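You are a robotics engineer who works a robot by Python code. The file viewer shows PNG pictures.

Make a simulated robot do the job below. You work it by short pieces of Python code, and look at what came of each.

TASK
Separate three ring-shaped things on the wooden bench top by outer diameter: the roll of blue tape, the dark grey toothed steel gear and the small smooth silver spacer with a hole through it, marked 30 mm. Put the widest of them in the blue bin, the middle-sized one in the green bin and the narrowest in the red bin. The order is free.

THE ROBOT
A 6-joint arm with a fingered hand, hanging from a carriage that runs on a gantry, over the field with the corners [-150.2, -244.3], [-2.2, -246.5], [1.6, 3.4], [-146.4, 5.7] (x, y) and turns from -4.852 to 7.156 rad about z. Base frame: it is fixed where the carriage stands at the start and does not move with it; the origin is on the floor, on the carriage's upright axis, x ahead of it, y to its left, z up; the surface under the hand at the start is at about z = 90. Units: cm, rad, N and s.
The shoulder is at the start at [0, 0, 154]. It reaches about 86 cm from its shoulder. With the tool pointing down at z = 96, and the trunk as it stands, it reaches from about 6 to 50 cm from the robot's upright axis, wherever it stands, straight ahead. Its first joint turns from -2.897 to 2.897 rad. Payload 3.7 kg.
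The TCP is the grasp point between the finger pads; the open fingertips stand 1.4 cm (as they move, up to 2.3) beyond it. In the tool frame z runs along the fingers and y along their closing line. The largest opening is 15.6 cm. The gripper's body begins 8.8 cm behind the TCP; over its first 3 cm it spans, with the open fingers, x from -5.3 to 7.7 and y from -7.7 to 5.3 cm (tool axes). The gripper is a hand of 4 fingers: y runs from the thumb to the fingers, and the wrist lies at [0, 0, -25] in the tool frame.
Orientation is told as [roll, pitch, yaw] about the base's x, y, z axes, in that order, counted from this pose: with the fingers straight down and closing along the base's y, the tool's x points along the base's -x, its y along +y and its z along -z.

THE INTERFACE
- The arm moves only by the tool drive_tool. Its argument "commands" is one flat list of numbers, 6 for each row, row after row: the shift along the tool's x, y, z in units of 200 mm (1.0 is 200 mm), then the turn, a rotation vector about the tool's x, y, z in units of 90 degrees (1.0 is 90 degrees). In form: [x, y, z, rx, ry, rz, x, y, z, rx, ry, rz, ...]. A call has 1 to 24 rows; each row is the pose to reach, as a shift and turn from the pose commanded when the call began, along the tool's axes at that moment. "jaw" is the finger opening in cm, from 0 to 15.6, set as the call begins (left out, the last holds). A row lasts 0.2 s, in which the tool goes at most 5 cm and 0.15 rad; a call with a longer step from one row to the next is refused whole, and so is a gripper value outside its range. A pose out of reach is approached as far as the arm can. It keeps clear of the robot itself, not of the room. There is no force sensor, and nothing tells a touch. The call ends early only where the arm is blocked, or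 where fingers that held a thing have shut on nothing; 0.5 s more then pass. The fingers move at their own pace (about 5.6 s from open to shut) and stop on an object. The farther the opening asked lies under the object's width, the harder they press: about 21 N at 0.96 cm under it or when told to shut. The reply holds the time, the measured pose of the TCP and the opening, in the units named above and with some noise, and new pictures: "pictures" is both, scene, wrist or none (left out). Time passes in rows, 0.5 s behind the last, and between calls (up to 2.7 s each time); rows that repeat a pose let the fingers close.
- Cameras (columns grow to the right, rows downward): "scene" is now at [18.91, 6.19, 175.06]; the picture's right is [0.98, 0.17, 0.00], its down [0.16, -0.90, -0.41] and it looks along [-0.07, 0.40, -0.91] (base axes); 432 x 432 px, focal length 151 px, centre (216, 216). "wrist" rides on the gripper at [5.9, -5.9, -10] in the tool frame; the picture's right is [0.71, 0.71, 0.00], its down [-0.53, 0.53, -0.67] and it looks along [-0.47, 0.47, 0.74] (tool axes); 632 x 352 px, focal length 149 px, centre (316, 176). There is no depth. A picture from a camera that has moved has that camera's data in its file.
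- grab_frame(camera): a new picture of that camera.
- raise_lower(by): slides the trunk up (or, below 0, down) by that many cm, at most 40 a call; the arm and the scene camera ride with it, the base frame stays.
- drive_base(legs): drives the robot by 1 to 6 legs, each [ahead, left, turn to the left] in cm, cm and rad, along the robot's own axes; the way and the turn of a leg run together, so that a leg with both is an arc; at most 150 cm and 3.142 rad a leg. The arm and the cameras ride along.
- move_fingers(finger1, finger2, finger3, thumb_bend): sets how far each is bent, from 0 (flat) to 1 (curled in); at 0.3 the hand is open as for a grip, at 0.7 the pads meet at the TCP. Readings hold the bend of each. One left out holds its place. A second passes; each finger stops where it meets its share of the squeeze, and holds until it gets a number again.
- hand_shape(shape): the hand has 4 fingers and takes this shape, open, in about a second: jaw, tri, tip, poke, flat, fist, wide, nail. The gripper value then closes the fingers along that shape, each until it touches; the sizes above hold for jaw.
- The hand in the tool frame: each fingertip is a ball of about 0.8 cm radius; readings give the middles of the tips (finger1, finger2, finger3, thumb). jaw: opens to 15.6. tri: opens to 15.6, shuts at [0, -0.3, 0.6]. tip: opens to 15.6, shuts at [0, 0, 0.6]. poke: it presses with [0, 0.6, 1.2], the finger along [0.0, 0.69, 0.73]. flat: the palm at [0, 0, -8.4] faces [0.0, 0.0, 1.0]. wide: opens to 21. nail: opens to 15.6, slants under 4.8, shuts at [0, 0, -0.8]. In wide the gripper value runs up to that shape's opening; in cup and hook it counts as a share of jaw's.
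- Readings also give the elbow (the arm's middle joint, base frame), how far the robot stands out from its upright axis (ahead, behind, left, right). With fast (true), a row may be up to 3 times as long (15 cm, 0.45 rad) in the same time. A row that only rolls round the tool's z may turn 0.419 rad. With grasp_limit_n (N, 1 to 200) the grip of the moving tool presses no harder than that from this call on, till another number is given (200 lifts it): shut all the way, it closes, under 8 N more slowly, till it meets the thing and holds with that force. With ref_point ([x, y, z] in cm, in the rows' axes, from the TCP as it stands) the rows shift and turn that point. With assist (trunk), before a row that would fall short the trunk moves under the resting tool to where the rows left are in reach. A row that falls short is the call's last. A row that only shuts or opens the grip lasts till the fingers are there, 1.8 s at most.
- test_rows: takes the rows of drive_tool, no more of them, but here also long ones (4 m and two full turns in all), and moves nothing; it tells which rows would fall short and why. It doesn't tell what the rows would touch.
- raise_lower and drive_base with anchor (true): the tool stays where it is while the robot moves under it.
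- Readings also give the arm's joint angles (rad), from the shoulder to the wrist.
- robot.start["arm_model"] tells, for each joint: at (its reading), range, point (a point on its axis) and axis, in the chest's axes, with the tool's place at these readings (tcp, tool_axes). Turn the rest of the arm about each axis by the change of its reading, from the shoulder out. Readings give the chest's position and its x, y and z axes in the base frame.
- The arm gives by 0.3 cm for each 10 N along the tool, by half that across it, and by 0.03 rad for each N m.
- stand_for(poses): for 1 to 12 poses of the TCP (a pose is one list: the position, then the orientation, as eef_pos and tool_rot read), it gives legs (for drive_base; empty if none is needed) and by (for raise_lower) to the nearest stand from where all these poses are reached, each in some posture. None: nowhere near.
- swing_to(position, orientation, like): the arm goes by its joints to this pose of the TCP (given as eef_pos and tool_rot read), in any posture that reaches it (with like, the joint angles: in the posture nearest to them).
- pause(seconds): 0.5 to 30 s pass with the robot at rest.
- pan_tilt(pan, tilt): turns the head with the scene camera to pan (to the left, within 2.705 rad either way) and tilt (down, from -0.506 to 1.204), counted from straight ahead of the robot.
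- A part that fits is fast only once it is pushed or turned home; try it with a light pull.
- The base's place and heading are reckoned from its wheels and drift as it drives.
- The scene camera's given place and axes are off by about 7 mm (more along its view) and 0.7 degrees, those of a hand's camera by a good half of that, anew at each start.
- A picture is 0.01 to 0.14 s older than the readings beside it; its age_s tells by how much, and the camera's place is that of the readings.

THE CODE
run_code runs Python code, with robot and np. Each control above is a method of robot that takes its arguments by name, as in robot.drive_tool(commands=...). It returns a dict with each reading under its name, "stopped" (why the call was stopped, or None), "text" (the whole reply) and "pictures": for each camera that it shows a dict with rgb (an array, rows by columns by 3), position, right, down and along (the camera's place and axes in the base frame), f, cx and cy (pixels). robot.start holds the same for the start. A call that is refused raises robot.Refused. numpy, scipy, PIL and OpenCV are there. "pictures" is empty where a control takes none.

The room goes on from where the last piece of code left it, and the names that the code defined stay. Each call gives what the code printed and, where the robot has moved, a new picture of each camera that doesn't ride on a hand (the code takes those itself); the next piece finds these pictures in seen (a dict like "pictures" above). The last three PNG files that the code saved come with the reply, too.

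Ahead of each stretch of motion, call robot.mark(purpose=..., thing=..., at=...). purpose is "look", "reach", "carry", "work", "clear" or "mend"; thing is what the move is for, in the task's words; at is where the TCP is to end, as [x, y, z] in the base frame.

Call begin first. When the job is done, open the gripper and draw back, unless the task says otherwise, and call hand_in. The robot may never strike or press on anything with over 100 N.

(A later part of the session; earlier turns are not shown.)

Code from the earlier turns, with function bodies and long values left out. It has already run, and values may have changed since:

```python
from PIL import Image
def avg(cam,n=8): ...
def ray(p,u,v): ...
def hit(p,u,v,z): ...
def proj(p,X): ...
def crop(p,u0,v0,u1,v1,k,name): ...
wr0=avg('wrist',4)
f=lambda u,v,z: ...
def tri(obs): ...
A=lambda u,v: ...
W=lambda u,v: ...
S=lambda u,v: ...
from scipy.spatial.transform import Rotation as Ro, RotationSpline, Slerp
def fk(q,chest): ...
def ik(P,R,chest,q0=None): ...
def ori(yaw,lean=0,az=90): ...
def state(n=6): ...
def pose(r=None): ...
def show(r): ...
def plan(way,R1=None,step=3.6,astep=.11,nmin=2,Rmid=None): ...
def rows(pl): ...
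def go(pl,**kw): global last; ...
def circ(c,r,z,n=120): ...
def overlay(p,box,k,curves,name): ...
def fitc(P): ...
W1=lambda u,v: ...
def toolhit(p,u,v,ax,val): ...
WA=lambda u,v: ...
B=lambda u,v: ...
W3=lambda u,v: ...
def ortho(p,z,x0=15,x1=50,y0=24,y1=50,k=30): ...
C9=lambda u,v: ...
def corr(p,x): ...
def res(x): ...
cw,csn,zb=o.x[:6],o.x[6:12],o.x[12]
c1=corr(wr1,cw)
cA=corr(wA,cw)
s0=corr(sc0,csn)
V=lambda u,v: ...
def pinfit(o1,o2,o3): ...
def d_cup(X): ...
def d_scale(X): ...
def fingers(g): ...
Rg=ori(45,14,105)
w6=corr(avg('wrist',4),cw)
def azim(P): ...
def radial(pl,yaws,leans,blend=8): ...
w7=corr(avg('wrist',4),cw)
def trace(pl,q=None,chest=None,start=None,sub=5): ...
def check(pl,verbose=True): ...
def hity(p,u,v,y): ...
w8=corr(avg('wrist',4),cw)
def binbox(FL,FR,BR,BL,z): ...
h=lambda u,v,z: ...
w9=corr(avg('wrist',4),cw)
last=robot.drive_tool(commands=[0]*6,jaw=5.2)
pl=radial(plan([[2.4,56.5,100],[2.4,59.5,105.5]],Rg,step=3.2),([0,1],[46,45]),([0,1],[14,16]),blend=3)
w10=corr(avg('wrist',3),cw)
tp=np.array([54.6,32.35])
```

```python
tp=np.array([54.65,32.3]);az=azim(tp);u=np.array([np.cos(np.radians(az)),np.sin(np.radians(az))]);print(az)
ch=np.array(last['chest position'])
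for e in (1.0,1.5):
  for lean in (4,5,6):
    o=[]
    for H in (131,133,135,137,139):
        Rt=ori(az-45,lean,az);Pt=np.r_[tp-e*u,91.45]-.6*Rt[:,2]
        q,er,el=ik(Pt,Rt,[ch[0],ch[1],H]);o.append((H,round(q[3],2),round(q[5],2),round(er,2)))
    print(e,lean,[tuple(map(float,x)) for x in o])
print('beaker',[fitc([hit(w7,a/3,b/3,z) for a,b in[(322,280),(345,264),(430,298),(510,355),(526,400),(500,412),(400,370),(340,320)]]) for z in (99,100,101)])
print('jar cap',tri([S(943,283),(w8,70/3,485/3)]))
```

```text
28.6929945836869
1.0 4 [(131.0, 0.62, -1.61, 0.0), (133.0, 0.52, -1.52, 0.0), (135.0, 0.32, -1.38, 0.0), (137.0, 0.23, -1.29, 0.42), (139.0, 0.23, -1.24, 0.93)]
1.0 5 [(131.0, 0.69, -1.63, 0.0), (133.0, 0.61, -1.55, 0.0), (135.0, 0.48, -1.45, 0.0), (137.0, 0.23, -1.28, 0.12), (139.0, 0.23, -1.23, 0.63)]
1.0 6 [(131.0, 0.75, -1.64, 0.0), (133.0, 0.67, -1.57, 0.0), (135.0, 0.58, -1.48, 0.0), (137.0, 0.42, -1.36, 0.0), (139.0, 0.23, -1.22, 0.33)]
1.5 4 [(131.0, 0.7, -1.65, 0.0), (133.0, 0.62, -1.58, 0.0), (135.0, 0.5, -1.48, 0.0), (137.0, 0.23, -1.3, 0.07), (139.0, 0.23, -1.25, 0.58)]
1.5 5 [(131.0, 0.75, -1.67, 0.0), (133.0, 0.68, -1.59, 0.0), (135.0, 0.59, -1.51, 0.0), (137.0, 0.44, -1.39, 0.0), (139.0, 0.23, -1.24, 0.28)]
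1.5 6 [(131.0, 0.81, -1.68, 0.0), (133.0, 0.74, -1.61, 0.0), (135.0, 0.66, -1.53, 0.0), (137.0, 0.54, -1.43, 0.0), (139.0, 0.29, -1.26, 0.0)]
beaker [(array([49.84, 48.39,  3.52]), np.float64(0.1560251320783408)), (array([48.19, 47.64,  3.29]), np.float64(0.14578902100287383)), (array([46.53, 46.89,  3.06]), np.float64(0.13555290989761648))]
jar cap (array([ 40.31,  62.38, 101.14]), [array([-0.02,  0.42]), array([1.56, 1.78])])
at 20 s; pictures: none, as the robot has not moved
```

```python
zs=hity(s0,700/3,220/3,73)[2];print('shelf z',zs,hit(s0,700/3,400/3,zs))
assert zs>143
Rt=ori(az-45,5.5,az);Pt=np.r_[tp-1.4*u,91.5]-.6*Rt[:,2];dH=ch[2]-137
pol=lambda r,a,z:[ch[0]+r*np.cos(np.radians(a)),ch[1]+r*np.sin(np.radians(a)),z]
pl=radial(plan([pol(58.8,74,107.3),pol(60.7,44,108.3),Pt+[0,0,dH]],Rt,step=4.4),([0,1],[45,az-45]),([0,1],[16,5.5]),blend=3)
assert check(pl)<.1 and trace(pl)[:,7].min()>-1.51
robot.mark(purpose='reach',thing='roll of blue tape',at=[float(x) for x in Pt])
go(pl,jaw=15.6)
assert np.linalg.norm(pose()[0]-pl[0][-1])<.8
last=robot.raise_lower(by=-12.5);show(last)
w11=corr(avg('wrist',3),cw)
overlay(w11,(0,0,632,352),3,[circ(tp,5.5,90),circ(tp,5.5,92.4),circ(tp,3.8,92.4)],'a.png')
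```

```text
shelf z 145.24009932772054 [ 17.16  43.44 145.24]
[[  4.18  59.4  105.68  -1.51   0.63   1.11  -0.02  -1.47  -0.79   0.     2.48  25.9  128.58]
 [  6.53  59.31 105.95  -1.48   0.64   1.11   0.    -1.48  -0.81   0.     3.37  26.09 128.82]
 [  9.36  59.08 106.25  -1.43   0.66   1.1    0.    -1.49  -0.81   0.     4.57  26.27 129.12]
 [ 12.58  58.64 106.57  -1.37   0.67   1.08   0.    -1.5   -0.81   0.     5.97  26.4  129.47]
 [ 16.11  57.96 106.88  -1.31   0.69   1.06   0.    -1.51  -0.81   0.     7.54  26.45 129.88]
 [ 19.85  56.98 107.18  -1.24   0.71   1.04   0.    -1.52  -0.81   0.     9.26  26.39 130.34]
 [ 23.73  55.69 107.44  -1.17   0.73   1.01   0.    -1.53  -0.81   0.    11.1   26.2  130.86]
 [ 27.63  54.08 107.65  -1.09   0.75   0.98   0.    -1.53  -0.8    0.    13.01  25.87 131.44]
 [ 31.49  52.19 107.81  -1.02   0.78   0.94   0.    -1.53  -0.8    0.    14.97  25.41 132.11]
 [ 35.21  50.04 107.96  -0.94   0.8    0.89   0.    -1.52  -0.8    0.    16.94  24.81 132.84]
 [ 38.69  47.65 108.11  -0.87   0.83   0.84   0.    -1.51  -0.8    0.    18.85  24.06 133.62]
 [ 41.88  45.09 108.26  -0.8    0.86   0.79   0.    -1.5   -0.8    0.    20.68  23.18 134.42]
 [ 44.74  42.46 108.41  -0.74   0.89   0.74   0.    -1.49  -0.8    0.    22.37  22.22 135.23]
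 [ 47.22  39.84 108.55  -0.67   0.92   0.68   0.    -1.48  -0.79   0.    23.91  21.21 136.05]
 [ 49.32  37.35 108.68  -0.62   0.95   0.63   0.    -1.46  -0.79   0.    25.28  20.21 136.87]
 [ 51.04  35.07 108.8   -0.57   0.97   0.58   0.    -1.44  -0.79   0.    26.46  19.28 137.7 ]
 [ 52.39  33.13 108.9   -0.53   1.     0.53   0.    -1.42  -0.79   0.    27.45  18.48 138.51]
 [ 53.37  31.6  108.98  -0.5    1.02   0.48   0.    -1.4   -0.79   0.    28.23  17.84 139.25]]
every row is in reach
fingertips at the last pose, as now bent (base frame): [[50.3, 32.7, 108.4], [54.4, 35.0, 108.9], [56.7, 30.8, 108.9], [52.5, 28.5, 108.4]]
Traceback (most recent call last):
  File "code27", line 7, in <module>
    assert check(pl)<.1 and trace(pl)[:,7].min()>-1.51
           ^^^^^^^^^^^^^^^^^^^^^^^^^^^^^^^^^^^^^^^^^^^
AssertionError
at 20 s; pictures: scene
```

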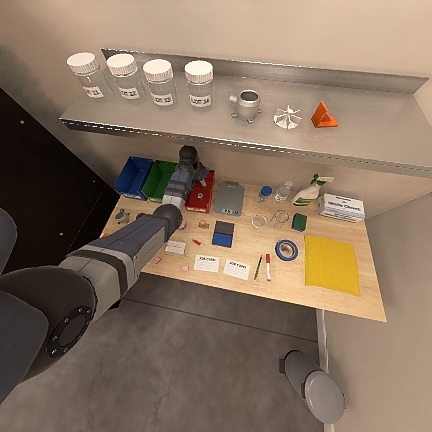

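```python
pl=radial(plan([pol(59.6,74,106.2),pol(61.2,44,106.8),Pt+[0,0,dH]],Rt,step=4.4),([0,1],[45,az-45]),([0,1],[16,5.5]),blend=3)
print(trace(pl)[:,7])
assert check(pl,False)<.1 and trace(pl)[:,7].min()>-1.5
robot.mark(purpose='reach',thing='roll of blue tape',at=[float(x) for x in Pt])
go(pl,jaw=15.6)
assert np.linalg.norm(pose()[0]-pl[0][-1])<.8
last=robot.raise_lower(by=-13);show(last)
w11=corr(avg('wrist',3),cw)
overlay(w11,(0,0,632,352),3,[circ(tp,5.5,90),circ(tp,5.5,92.4),circ(tp,3.8,92.4)],'a.png')
```

```text
[-1.47 -1.47 -1.47 -1.47 -1.46 -1.46 -1.46 -1.45 -1.44 -1.44 -1.43 -1.42 -1.42 -1.41 -1.41 -1.41 -1.41 -1.4 ]
{'t': 23.8, 'stopped': None, 'eef_pos': [53.22, 31.69, 109.18], 'tool_rot': [0.068, -0.076, -0.283], 'finger_gap': 15.61, 'bend': [0.3, 0.3, 0.3, 0.3], 'fingertips': [[8.59, 0.01, 0.75], [-0.12, 8.64, 0.66], [-8.64, 0.07, 0.63], [-0.06, -8.61, 0.75]], 'joint angles': [-0.51, 1.0, 0.0, 0.536, 0.038, -1.435, -0.819], 'chest position': [1.19, 3.04, 153.88], 'robot x, y, heading': [1.3, 3.17, 0.005]}
{'t': 26.0, 'stopped': None, 'eef_pos': [53.33, 31.77, 96.28], 'tool_rot': [0.068, -0.076, -0.283], 'finger_gap': 15.61, 'bend': [0.3, 0.3, 0.3, 0.3], 'fingertips': [[8.59, 0.01, 0.75], [-0.12, 8.64, 0.66], [-8.64, 0.07, 0.63], [-0.06, -8.61, 0.75]], 'joint angles': [-0.511, 1.002, 0.0, 0.529, 0.04, -1.429, -0.819], 'chest position': [1.24, 3.05, 141.16], 'robot x, y, heading': [1.3, 3.17, 0.005]}
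at 26 s; pictures: scene, a.png
```

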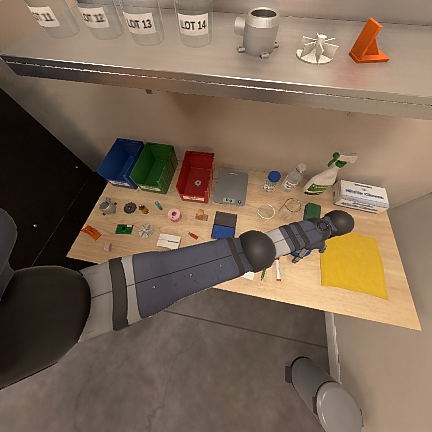

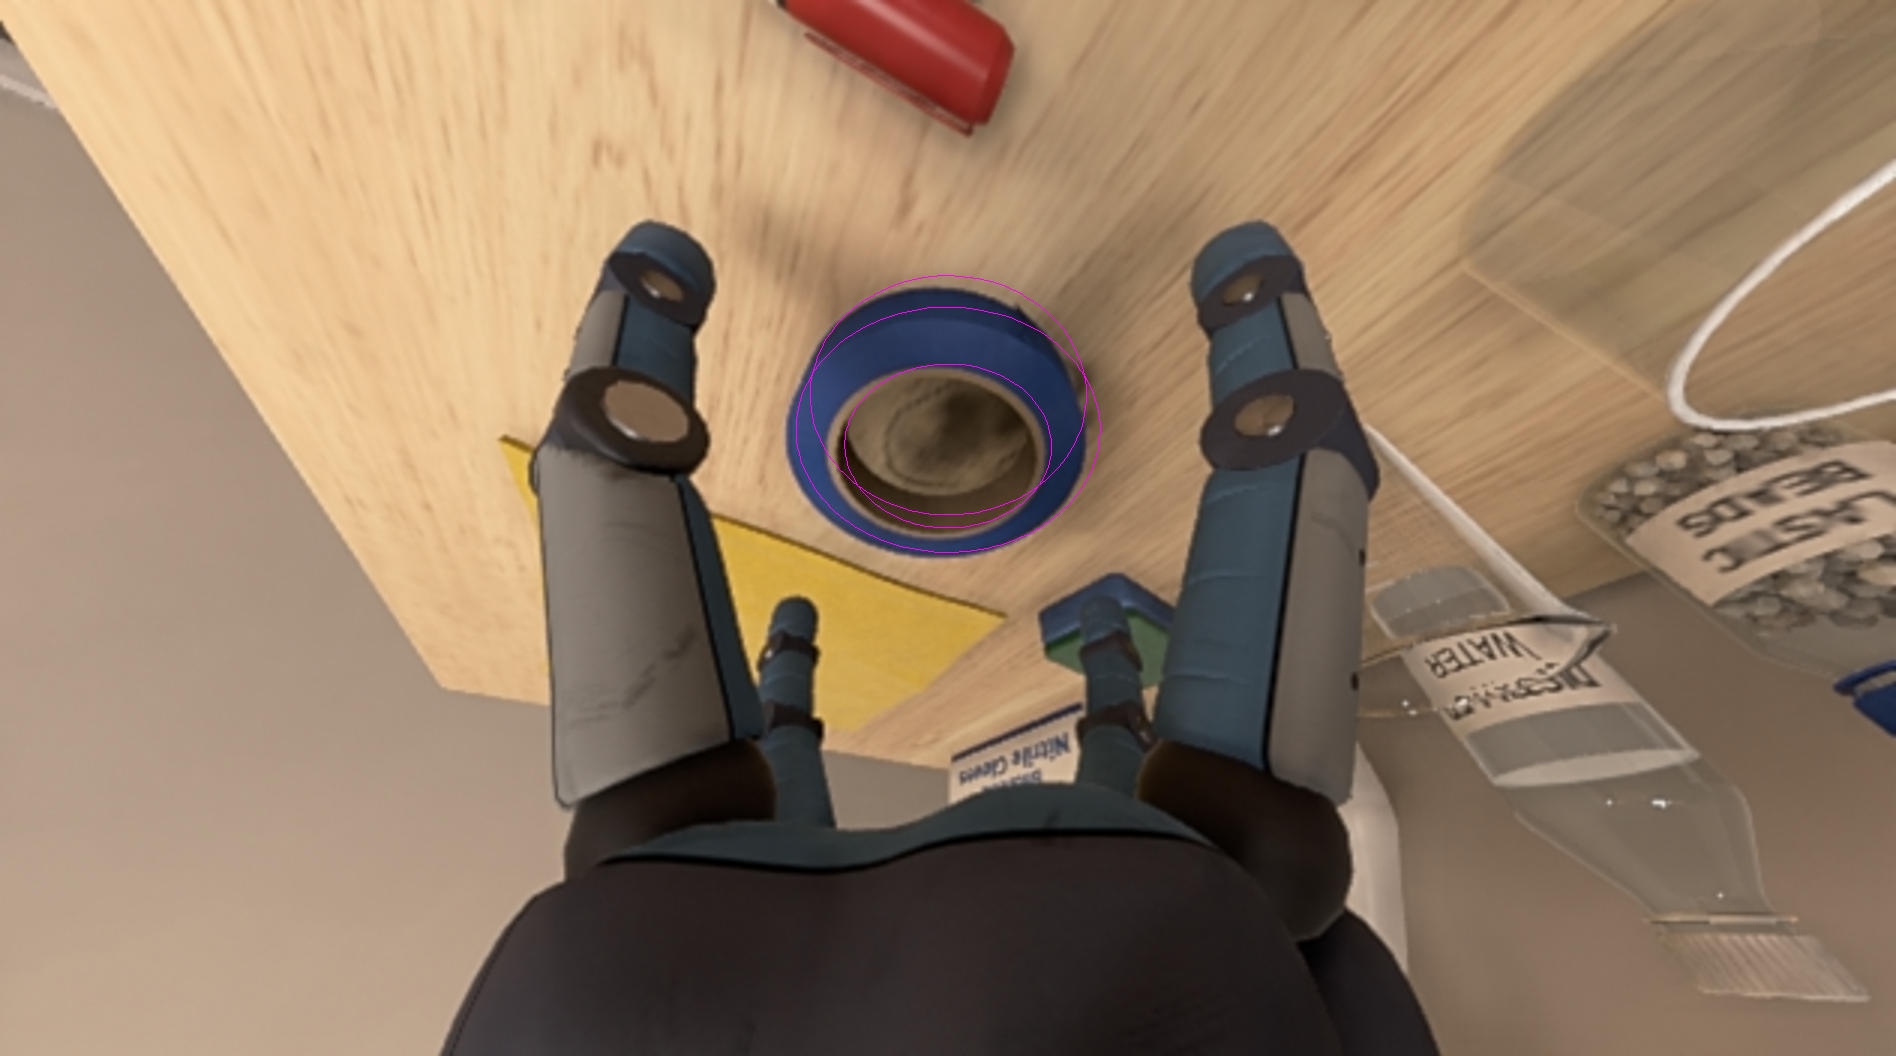

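```python
c,e=fitc([hit(w11,a/3,b/3,92.4) for a,b in[(786,435),(1086,435),(937,558),(935,317),(830,522),(1045,521)]]);print(c,e)
tp=c[:2];P,R=pose();T=np.array(last['fingertips'])@R.T+P
print(T,np.linalg.norm(T[:,:2]-tp,axis=1)-6.3)
v=np.array([-u[1],u[0]]);print('radial',(tp-T.mean(0)[:2])@u,'side',(tp-T.mean(0)[:2])@v)
assert (np.linalg.norm(T[:,:2]-tp,axis=1)-6.3).min()>.5
last=robot.raise_lower(by=-(T[:,2].min()-91.1));show(last)
P,R=pose();T=np.array(last['fingertips'])@R.T+P;print(T)
w12=corr(avg('wrist',3),cw)
overlay(w12,(130,40,500,300),4,[circ(tp,5.5,90),circ(tp,5.5,92.4),circ(tp,3.8,92.4)],'a.png')
sc3=corr(avg('scene',6),csn);crop(sc3,70,70,250,260,7,'b.png')
```

```text
[55.18 32.07  5.54] 0.05049039854414783
[[45.18 34.2  94.88]
 [55.87 40.06 96.22]
 [61.68 29.46 96.31]
 [51.1  23.53 94.96]] [3.93 1.71 0.7  3.17]
radial 1.6384777515773243 side -0.59755430422641
{'t': 27.1, 'stopped': None, 'eef_pos': [53.21, 31.61, 92.47], 'tool_rot': [0.068, -0.074, -0.282], 'finger_gap': 15.61, 'bend': [0.3, 0.3, 0.3, 0.3], 'fingertips': [[8.59, 0.01, 0.75], [-0.12, 8.64, 0.66], [-8.64, 0.07, 0.63], [-0.06, -8.61, 0.75]], 'joint angles': [-0.511, 1.002, 0.0, 0.525, 0.045, -1.428, -0.824], 'chest position': [1.35, 3.1, 137.29], 'robot x, y, heading': [1.3, 3.17, 0.005]}
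[[45.05 34.04 91.09]
 [55.74 39.9  92.41]
 [61.56 29.31 92.49]
 [50.99 23.36 91.14]]
at 27 s; pictures: scene, a.png, b.png
```

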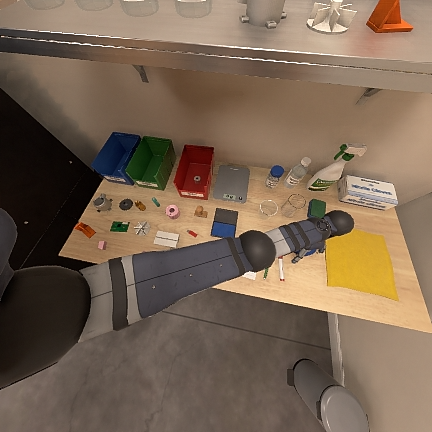

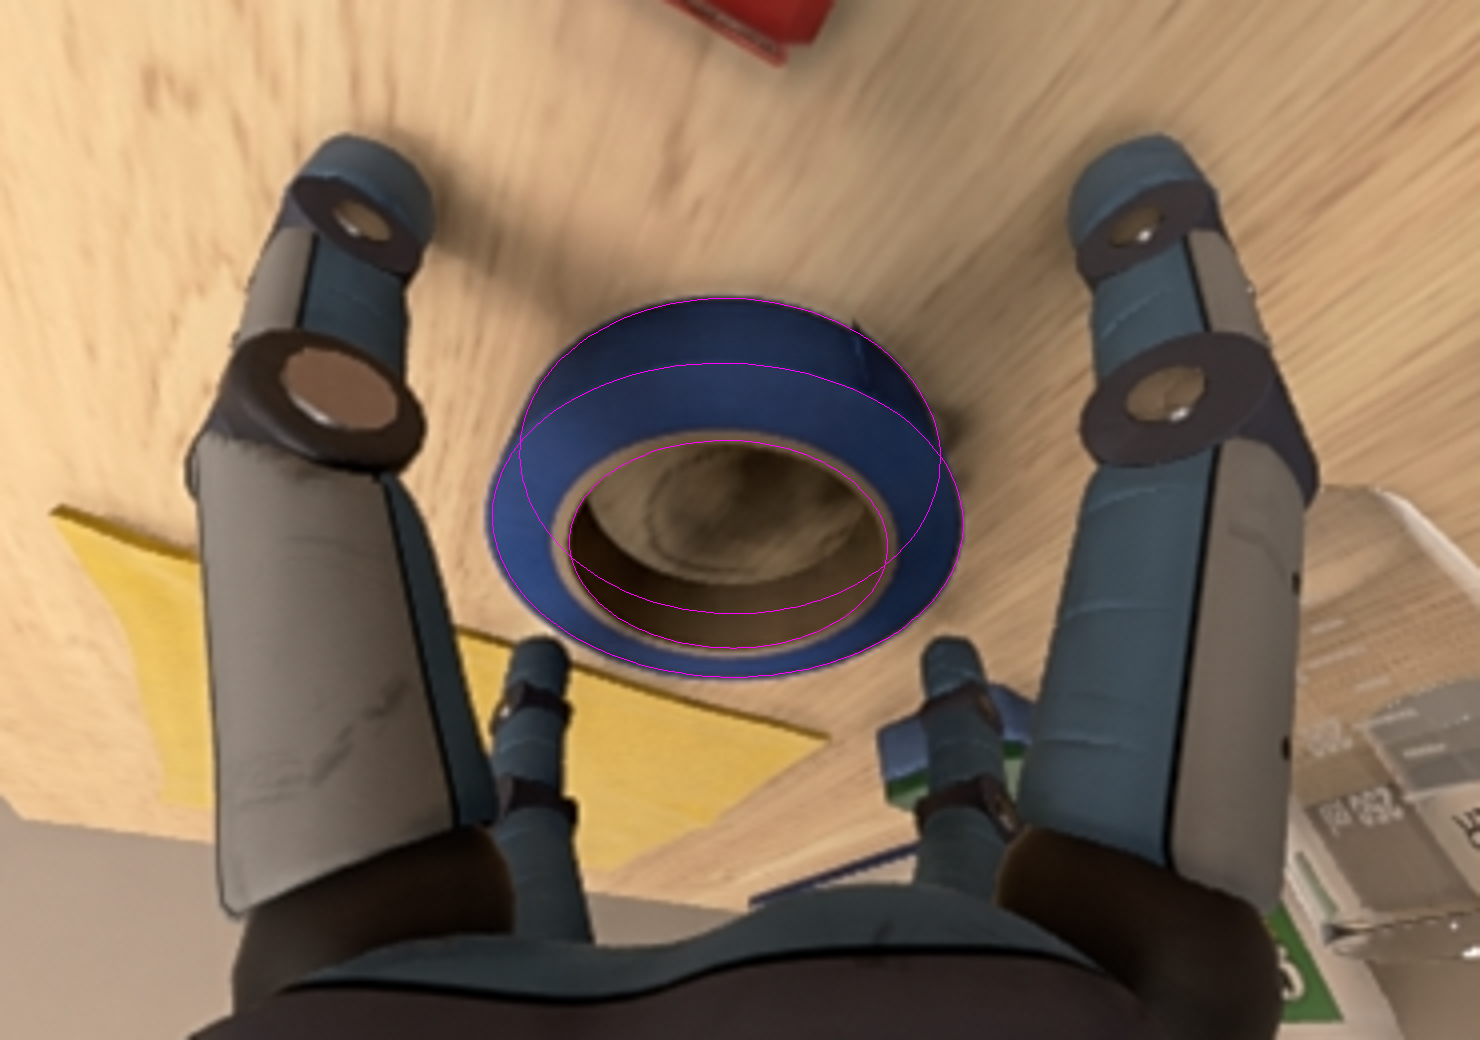

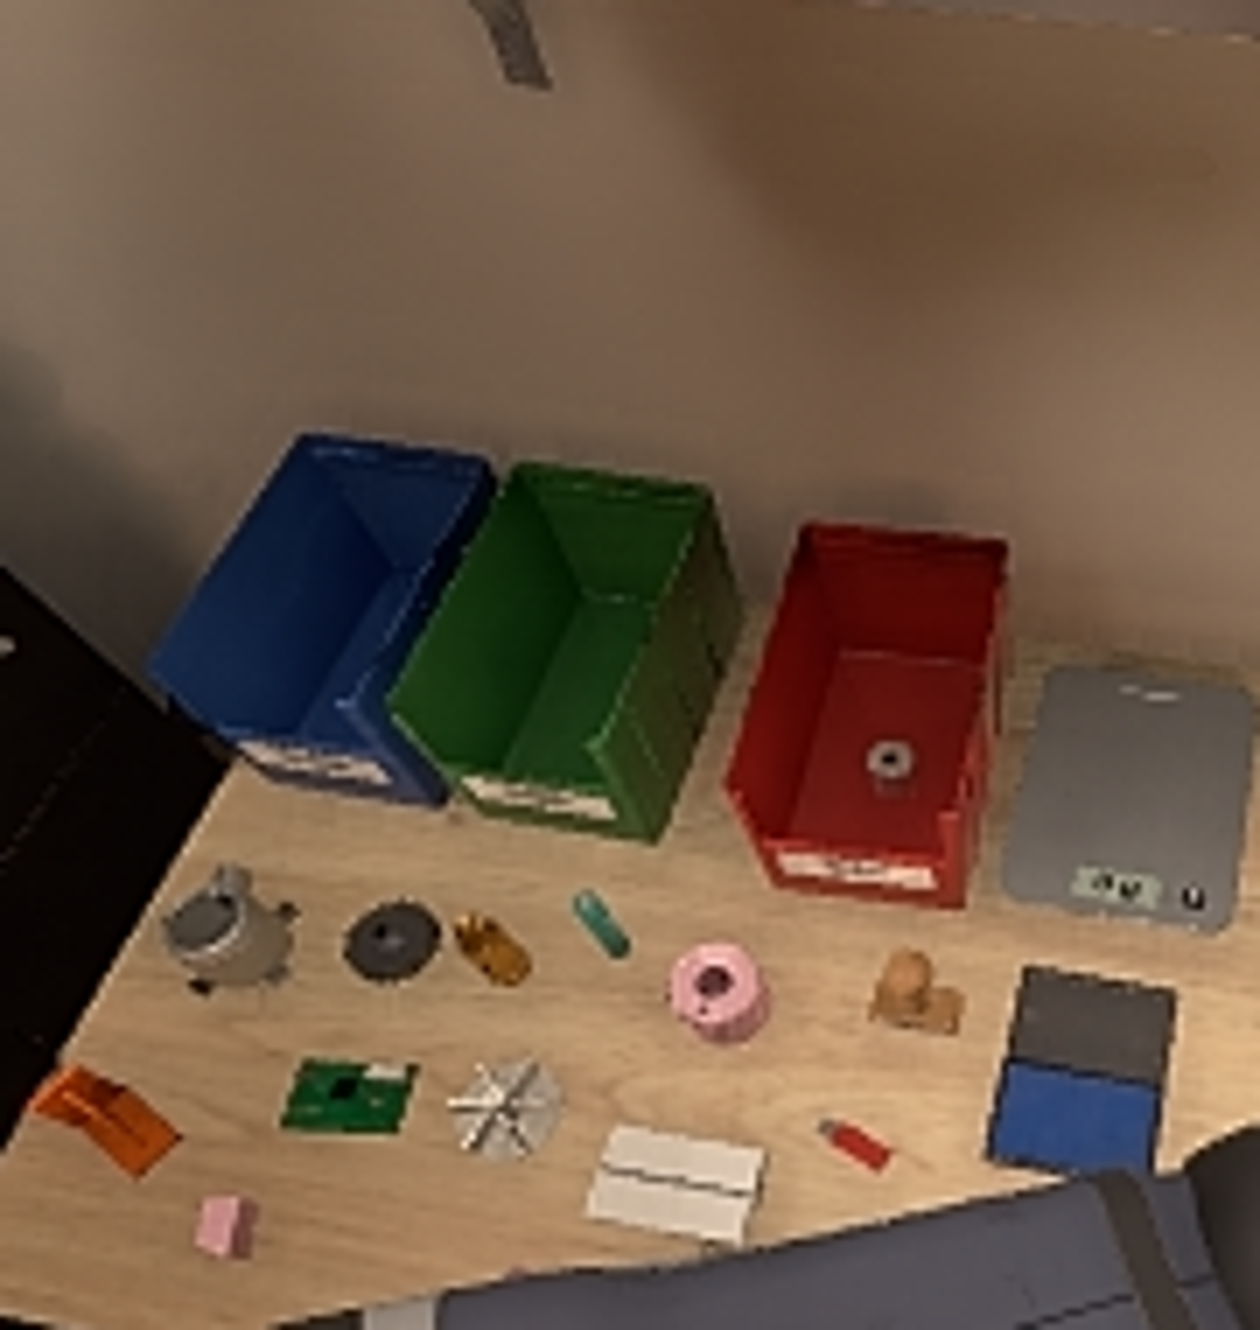

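```python
last=robot.move_fingers(finger1=.425,thumb_bend=.425);show(last)
P,R=pose();T=np.array(last['fingertips'])@R.T+P;print(T)
dz=min(.6,T[:,2].min()-90.92)
pl=plan([P+np.r_[-.5*v,-dz]],Ro.from_euler('z',-.5/59).as_matrix()@R,nmin=2)
assert check(pl)<.1
go(pl,grasp_limit_n=20)
P,R=pose();T=np.array(last['fingertips'])@R.T+P;print(T)
assert T[1:3,2].max()<92.2
last=robot.move_fingers(finger2=.6,finger3=.6);show(last)
P,R=pose();T=np.array(last['fingertips'])@R.T+P;print(T,fitc(T))
w13=corr(avg('wrist',3),cw)
overlay(w13,(130,40,500,300),4,[circ(tp,5.5,90),circ(tp,5.5,92.4),circ(tp,3.8,92.4)],'a.png')
```

```text
{'t': 28.0, 'stopped': None, 'eef_pos': [53.19, 31.6, 92.43], 'tool_rot': [0.068, -0.074, -0.282], 'finger_gap': 10.69, 'bend': [0.3, 0.3, 0.3, 0.29], 'fingertips': [[8.5, 0.05, 0.68], [-0.12, 8.64, 0.66], [-8.64, 0.07, 0.63], [-0.02, -8.72, 0.65]], 'joint angles': [-0.511, 1.002, 0.0, 0.524, 0.045, -1.426, -0.824], 'chest position': [1.35, 3.09, 137.29], 'robot x, y, heading': [1.3, 3.17, 0.005]}
[[45.12 34.04 91.13]
 [55.72 39.89 92.37]
 [61.54 29.3  92.45]
 [50.89 23.26 91.19]]
[[ 53.31  31.38  92.33  -0.51   0.98   0.56   0.04  -1.45  -0.82   0.    27.76  17.7  121.37]
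 [ 53.43  31.16  92.22  -0.5    0.98   0.56   0.04  -1.44  -0.82   0.    27.84  17.6  121.42]]
every row is in reach
fingertips at the last pose, as now bent (base frame): [[45.4, 33.8, 90.9], [56.0, 39.5, 92.1], [61.7, 28.8, 92.2], [51.0, 23.0, 91.0]]
{'t': 28.9, 'stopped': None, 'eef_pos': [53.37, 31.13, 92.13], 'tool_rot': [0.068, -0.074, -0.29], 'finger_gap': 10.06, 'bend': [0.33, 0.3, 0.3, 0.31], 'fingertips': [[7.96, -0.05, 0.7], [-0.12, 8.64, 0.66], [-8.64, 0.07, 0.63], [0.05, -8.37, 0.67]], 'joint angles': [-0.503, 0.997, 0.0, 0.527, 0.045, -1.426, -0.822], 'chest position': [1.34, 3.1, 137.29], 'robot x, y, heading': [1.3, 3.17, 0.005]}
[[45.81 33.38 90.84]
 [55.97 39.4  92.07]
 [61.7  28.76 92.15]
 [51.03 23.16 90.89]]
{'t': 30.2, 'stopped': None, 'eef_pos': [53.38, 31.16, 92.13], 'tool_rot': [0.068, -0.074, -0.29], 'finger_gap': 8.04, 'bend': [0.4, 0.45, 0.45, 0.39], 'fingertips': [[6.75, -0.11, 0.7], [0.05, 5.42, 1.26], [-5.45, 0.02, 1.17], [0.02, -6.85, 0.7]], 'joint angles': [-0.503, 0.998, 0.0, 0.527, 0.045, -1.424, -0.824], 'chest position': [1.35, 3.09, 137.29], 'robot x, y, heading': [1.3, 3.17, 0.005]}
[[46.96 33.01 90.93]
 [54.97 36.42 91.24]
 [58.7  29.68 91.37]
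 [51.5  24.64 90.97]] (array([52.65, 30.7 ,  6.15]), np.float64(0.01808673082692902))
at 30 s; pictures: scene, a.png
```

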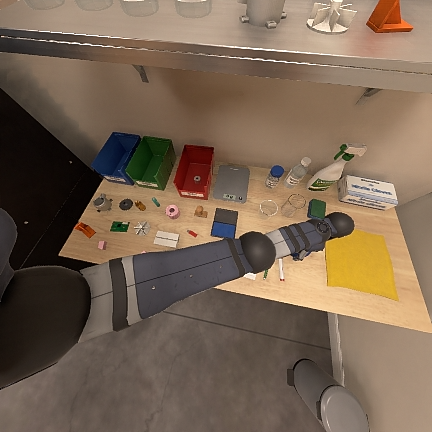

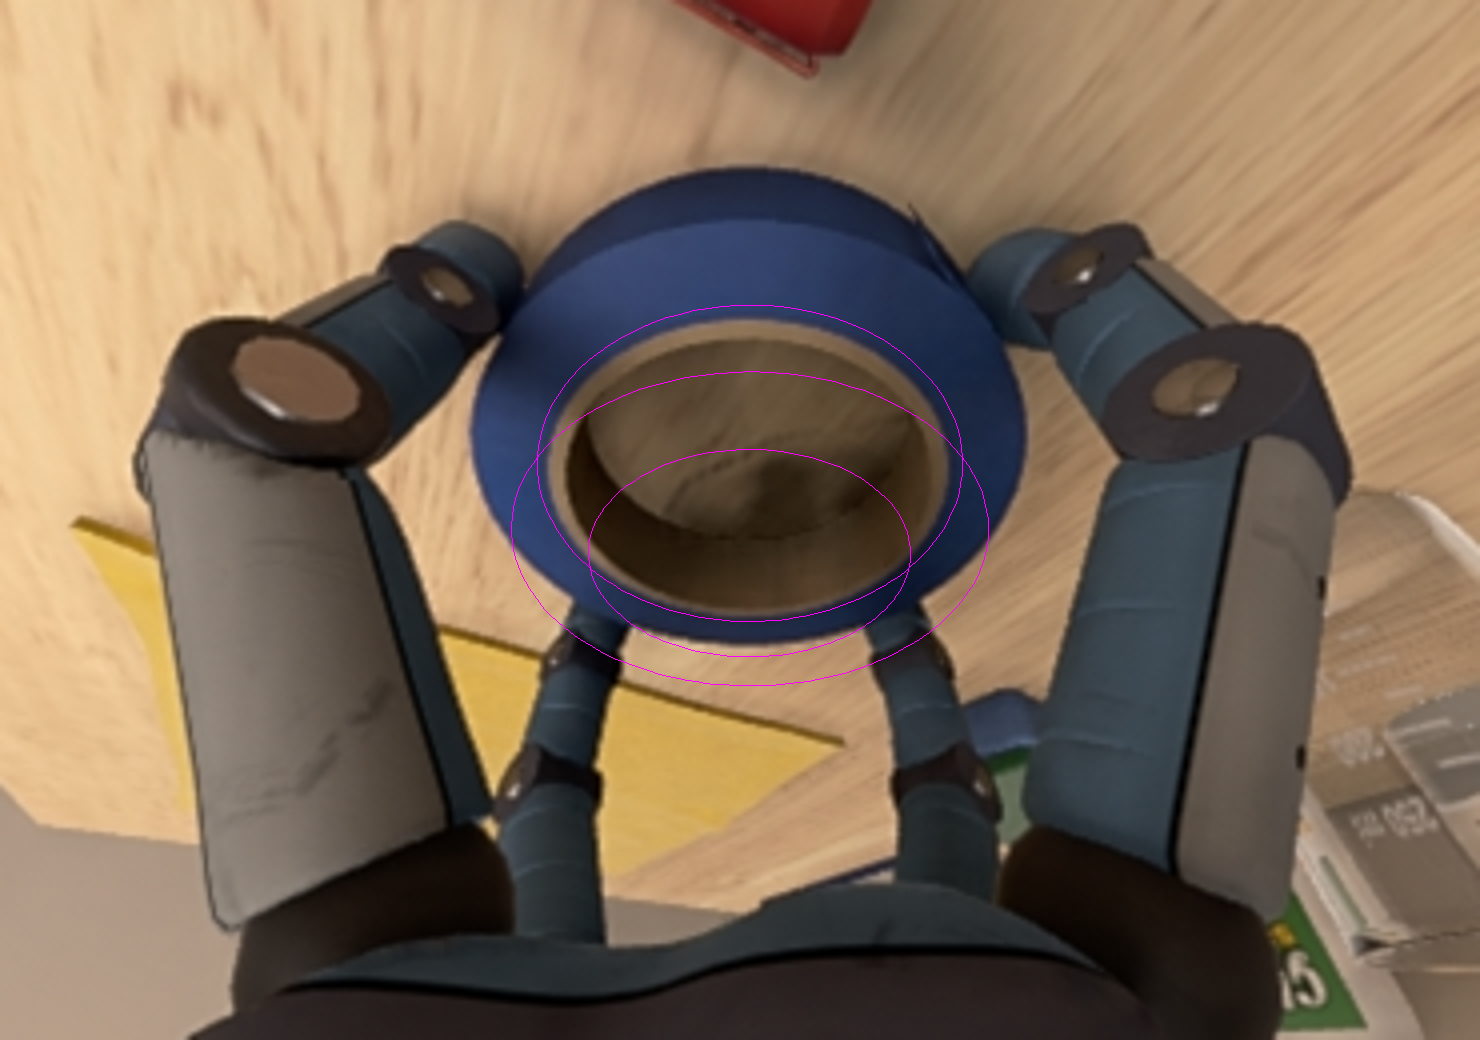

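```python
sc4=corr(avg('scene',10),csn)
im=Image.new('RGB',(1600,800))
im.paste(Image.fromarray(sc4['rgb'][45:95,115:165]).resize((800,800),Image.BICUBIC),(0,0));im.paste(Image.fromarray(sc4['rgb'][65:115,345:395]).resize((800,800),Image.BICUBIC),(800,0));im.save('a.png')
print(sc4['position'],hity(sc4,145.5,82,73),hity(sc4,361,103,73))
xl=hity(sc4,145.5,82,73);xr=hity(sc4,361,103,73)
cv=[]
for X in (xl,xr): cv+=[np.array([X,X+[0,0,18]]),np.array([X,X+[0,-20,18]])]
overlay(sc4,(0,0,432,260),4,cv,'b.png')
P,R=pose()
print('thumb PIP',toolhit(w13,130+295/4,40+380/4,0,1.0),'DIP',toolhit(w13,130+447/4,40+285/4,0,.85),'f1 PIP',toolhit(w13,130+1195/4,40+388/4,1,-.92),'DIP',toolhit(w13,130+1080/4,40+265/4,1,-.83))
for n,a in dict(bBL=(300,433),bBR=(488,457),bFL=(148,668),bFR=(350,702),gBL=(515,462),gBR=(708,484),gFL=(388,710),gFR=(605,742)).items(): print(n,hit(sc3,70+a[0]/7,70+a[1]/7,102.3))
```

```text
[ 20.01  10.   156.42] [-17.67  73.   124.75] [ 58.69  73.   125.39]
thumb PIP [ 1.   -6.95 -5.28] DIP [ 0.85 -6.71 -2.06] f1 PIP [ 6.74 -0.92 -4.92] DIP [ 6.97 -0.83 -1.63]
bBL [-44.41  70.82 102.3 ]
bBR [-29.9  70.9 102.3]
bFL [-44.31  48.31 102.3 ]
bFR [-30.22  48.01 102.3 ]
gBL [-27.78  70.76 102.3 ]
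gBR [-13.37  71.11 102.3 ]
gFL [-27.56  47.84 102.3 ]
gFR [-13.1   47.87 102.3 ]
at 30 s; pictures: a.png, b.png
```

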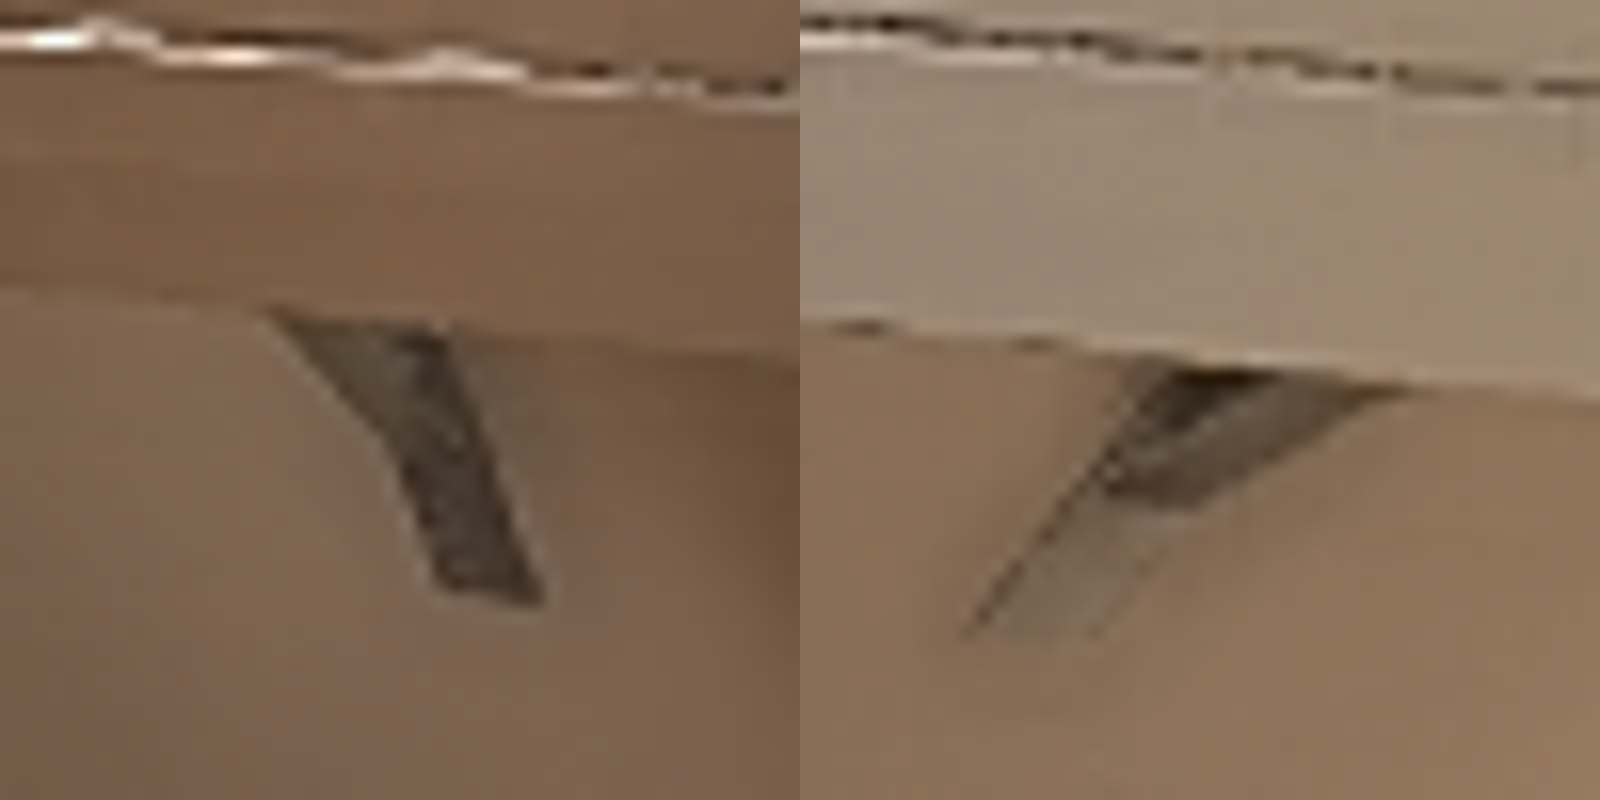

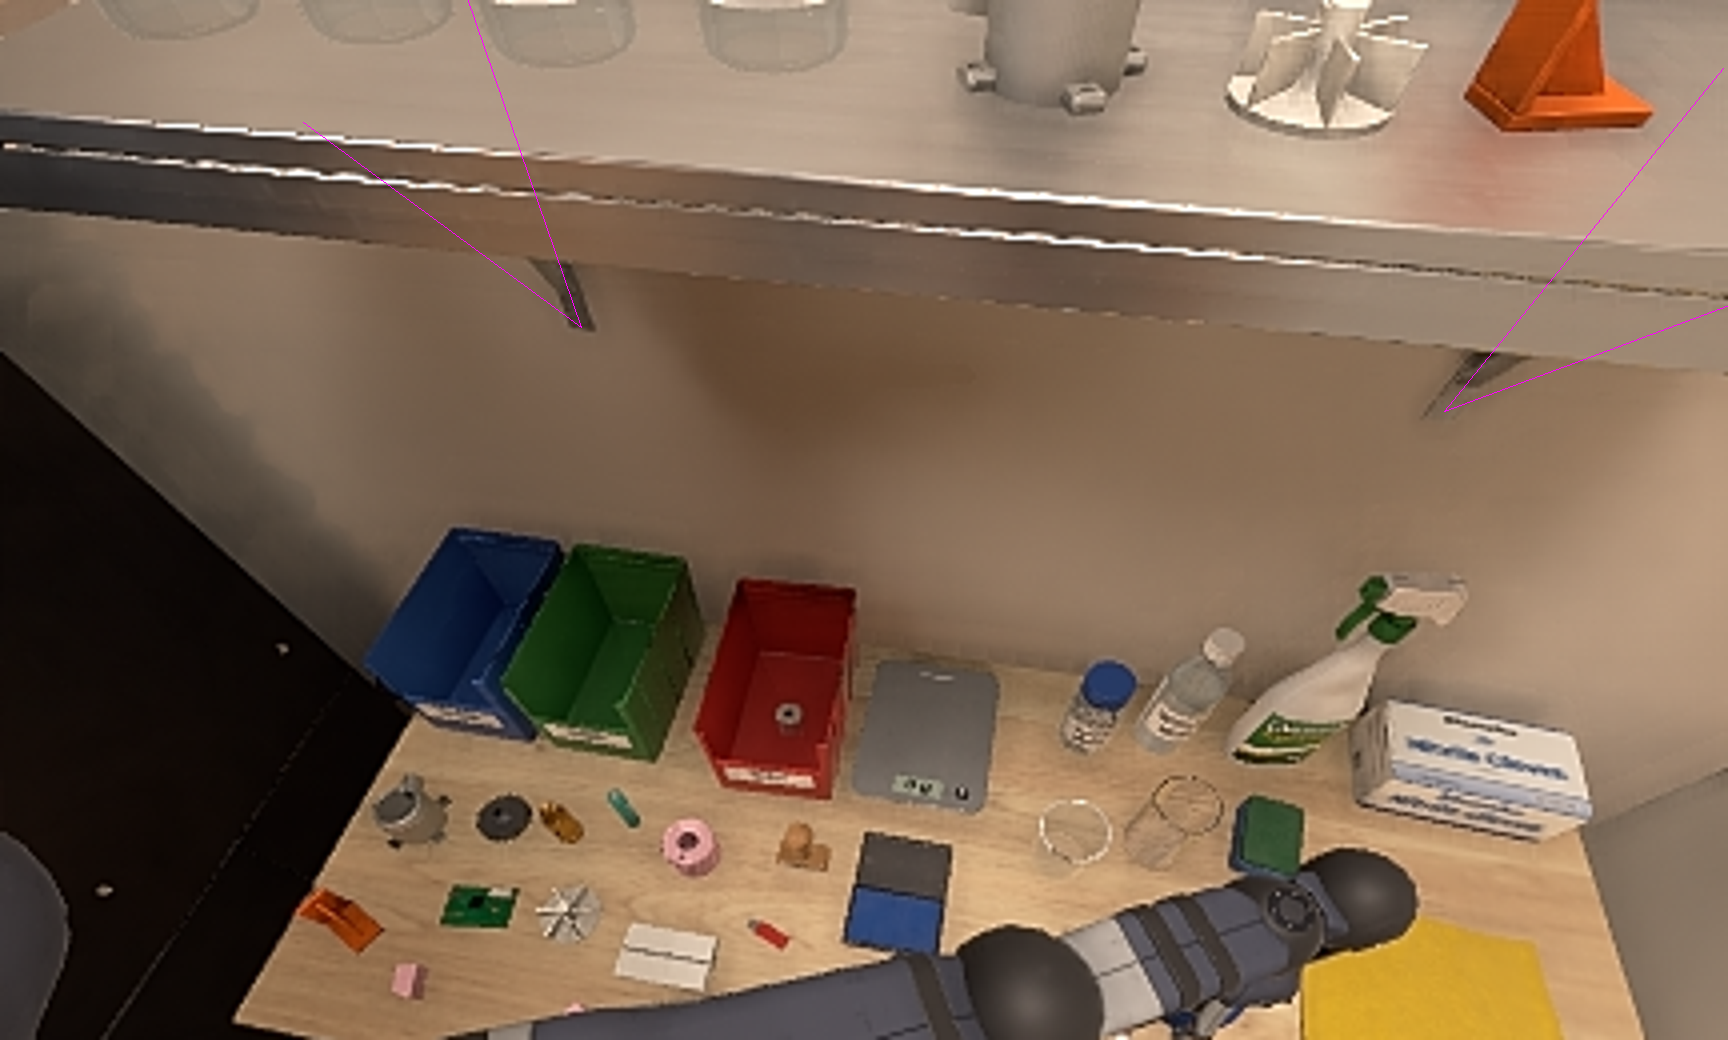

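```python
print(tri([(s0,91/3,352/3),(sc4,282/4,648/4)]),tri([(s0,199/3,686/3),(sc4,104/4,890/4)]))
print(hity(sc4,0,320/4,73),hity(sc4,300/4,605/4,73))
def hitx(p,u,v,x):
    d=ray(p,u,v);o=np.array(p['position']);return o+d*(x-o[0])/d[0]
a=hity(sc4,115+385/16,45+440/16,72.7);print(a,hitx(sc4,115+268/16,45+312/16,a[0]))
a=hity(sc4,345+390/16,65+515/16,72.7);print(a,hitx(sc4,345+615/16,65+388/16,a[0]))
print('shelf lip bottom',hity(sc4,200/4,228/4,43.4),hity(sc4,900/4,300/4,43.4))
print('shelf obj',tri([(s0,769/3,345/3),(sc4,1085/4,95/4)]))
```

```text
(array([ 78.98, -23.57, 200.7 ]), [array([-12.52,   3.34]), array([ 8.08, -3.35])]) (array([-67.15,  19.45,  93.3 ]), [array([-0.01,  0.01]), array([ 0.  , -0.02])])
[-86.09  73.   119.67] [-86.72  73.    80.65]
[-18.71  72.7  127.58] [-18.71  70.12 130.72]
[ 59.54  72.7  127.38] [ 59.54  69.66 131.05]
shelf lip bottom [-18.05  43.4  142.04] [ 15.82  43.4  141.99]
shelf obj (array([ 22.39,  50.26, 146.37]), [array([-0.44, -0.03]), array([ 0.73, -0.04])])
at 30 s; pictures: none, as the robot has not moved
```

```python
Pgrip,Rgrip=pose()
robot.mark(purpose='carry',thing='roll of blue tape',at=[-37.3,60.3,92.5])
last=robot.raise_lower(by=14);show(last)
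w14=corr(avg('wrist',3),cw)
P,R=pose();T=np.array(last['fingertips'])@R.T+P;c=fitc(T)[0];print(c)
overlay(w14,(130,40,500,300),4,[circ(c,5.5,92.4+P[2]-Pgrip[2]),circ(c,5.5,90+P[2]-Pgrip[2])],'a.png')
```

```text
{'t': 32.4, 'stopped': None, 'eef_pos': [53.32, 31.33, 106.18], 'tool_rot': [0.068, -0.074, -0.29], 'finger_gap': 7.75, 'bend': [0.41, 0.44, 0.45, 0.44], 'fingertips': [[6.59, 0.45, 0.61], [-0.07, 5.7, 1.29], [-5.35, 0.26, 1.18], [-0.03, -6.21, 0.6]], 'joint angles': [-0.503, 0.997, 0.0, 0.529, 0.045, -1.426, -0.824], 'chest position': [1.35, 3.0, 151.18], 'robot x, y, heading': [1.3, 3.17, 0.005]}
[52.73 31.31  6.  ]
at 32 s; pictures: scene, a.png
```

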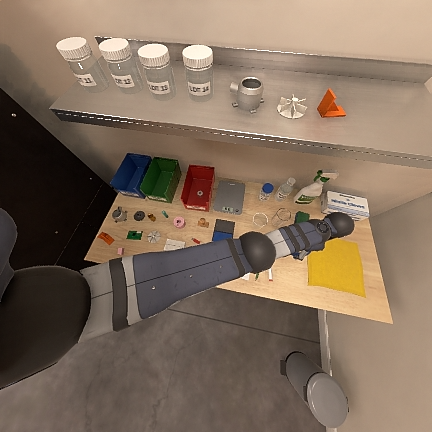

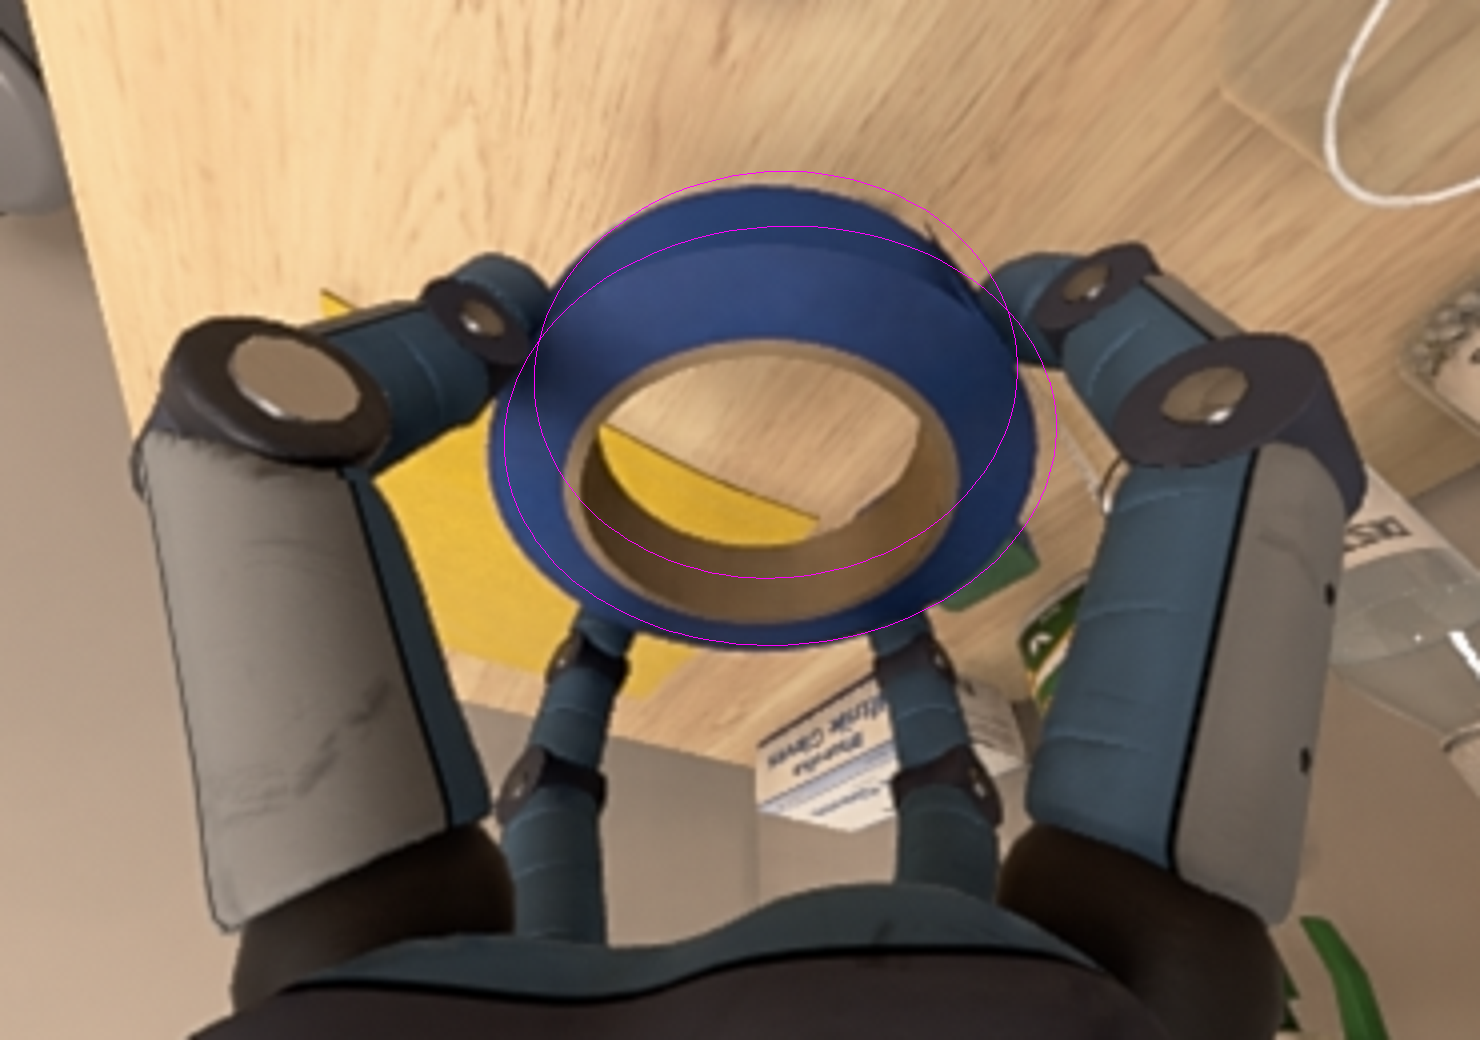

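```python
last=robot.drive_base(legs=[[-38.65,-1.0,0]]);show(last)
sc5=corr(avg('scene',8),csn);crop(sc5,130,130,290,270,10,'a.png')
w15=corr(avg('wrist',3),cw);crop(w15,0,0,632,352,2,'b.png')
```

```text
{'t': 34.9, 'stopped': None, 'eef_pos': [15.12, 30.33, 106.2], 'tool_rot': [0.068, -0.074, -0.288], 'finger_gap': 7.75, 'bend': [0.41, 0.44, 0.45, 0.44], 'fingertips': [[6.59, 0.45, 0.61], [-0.07, 5.7, 1.29], [-5.35, 0.26, 1.18], [-0.03, -6.21, 0.6]], 'joint angles': [-0.504, 0.997, 0.0, 0.531, 0.047, -1.428, -0.824], 'chest position': [-37.08, 2.11, 151.26], 'robot x, y, heading': [-37.11, 2.17, 0.001]}
at 35 s; pictures: scene, a.png, b.png
```

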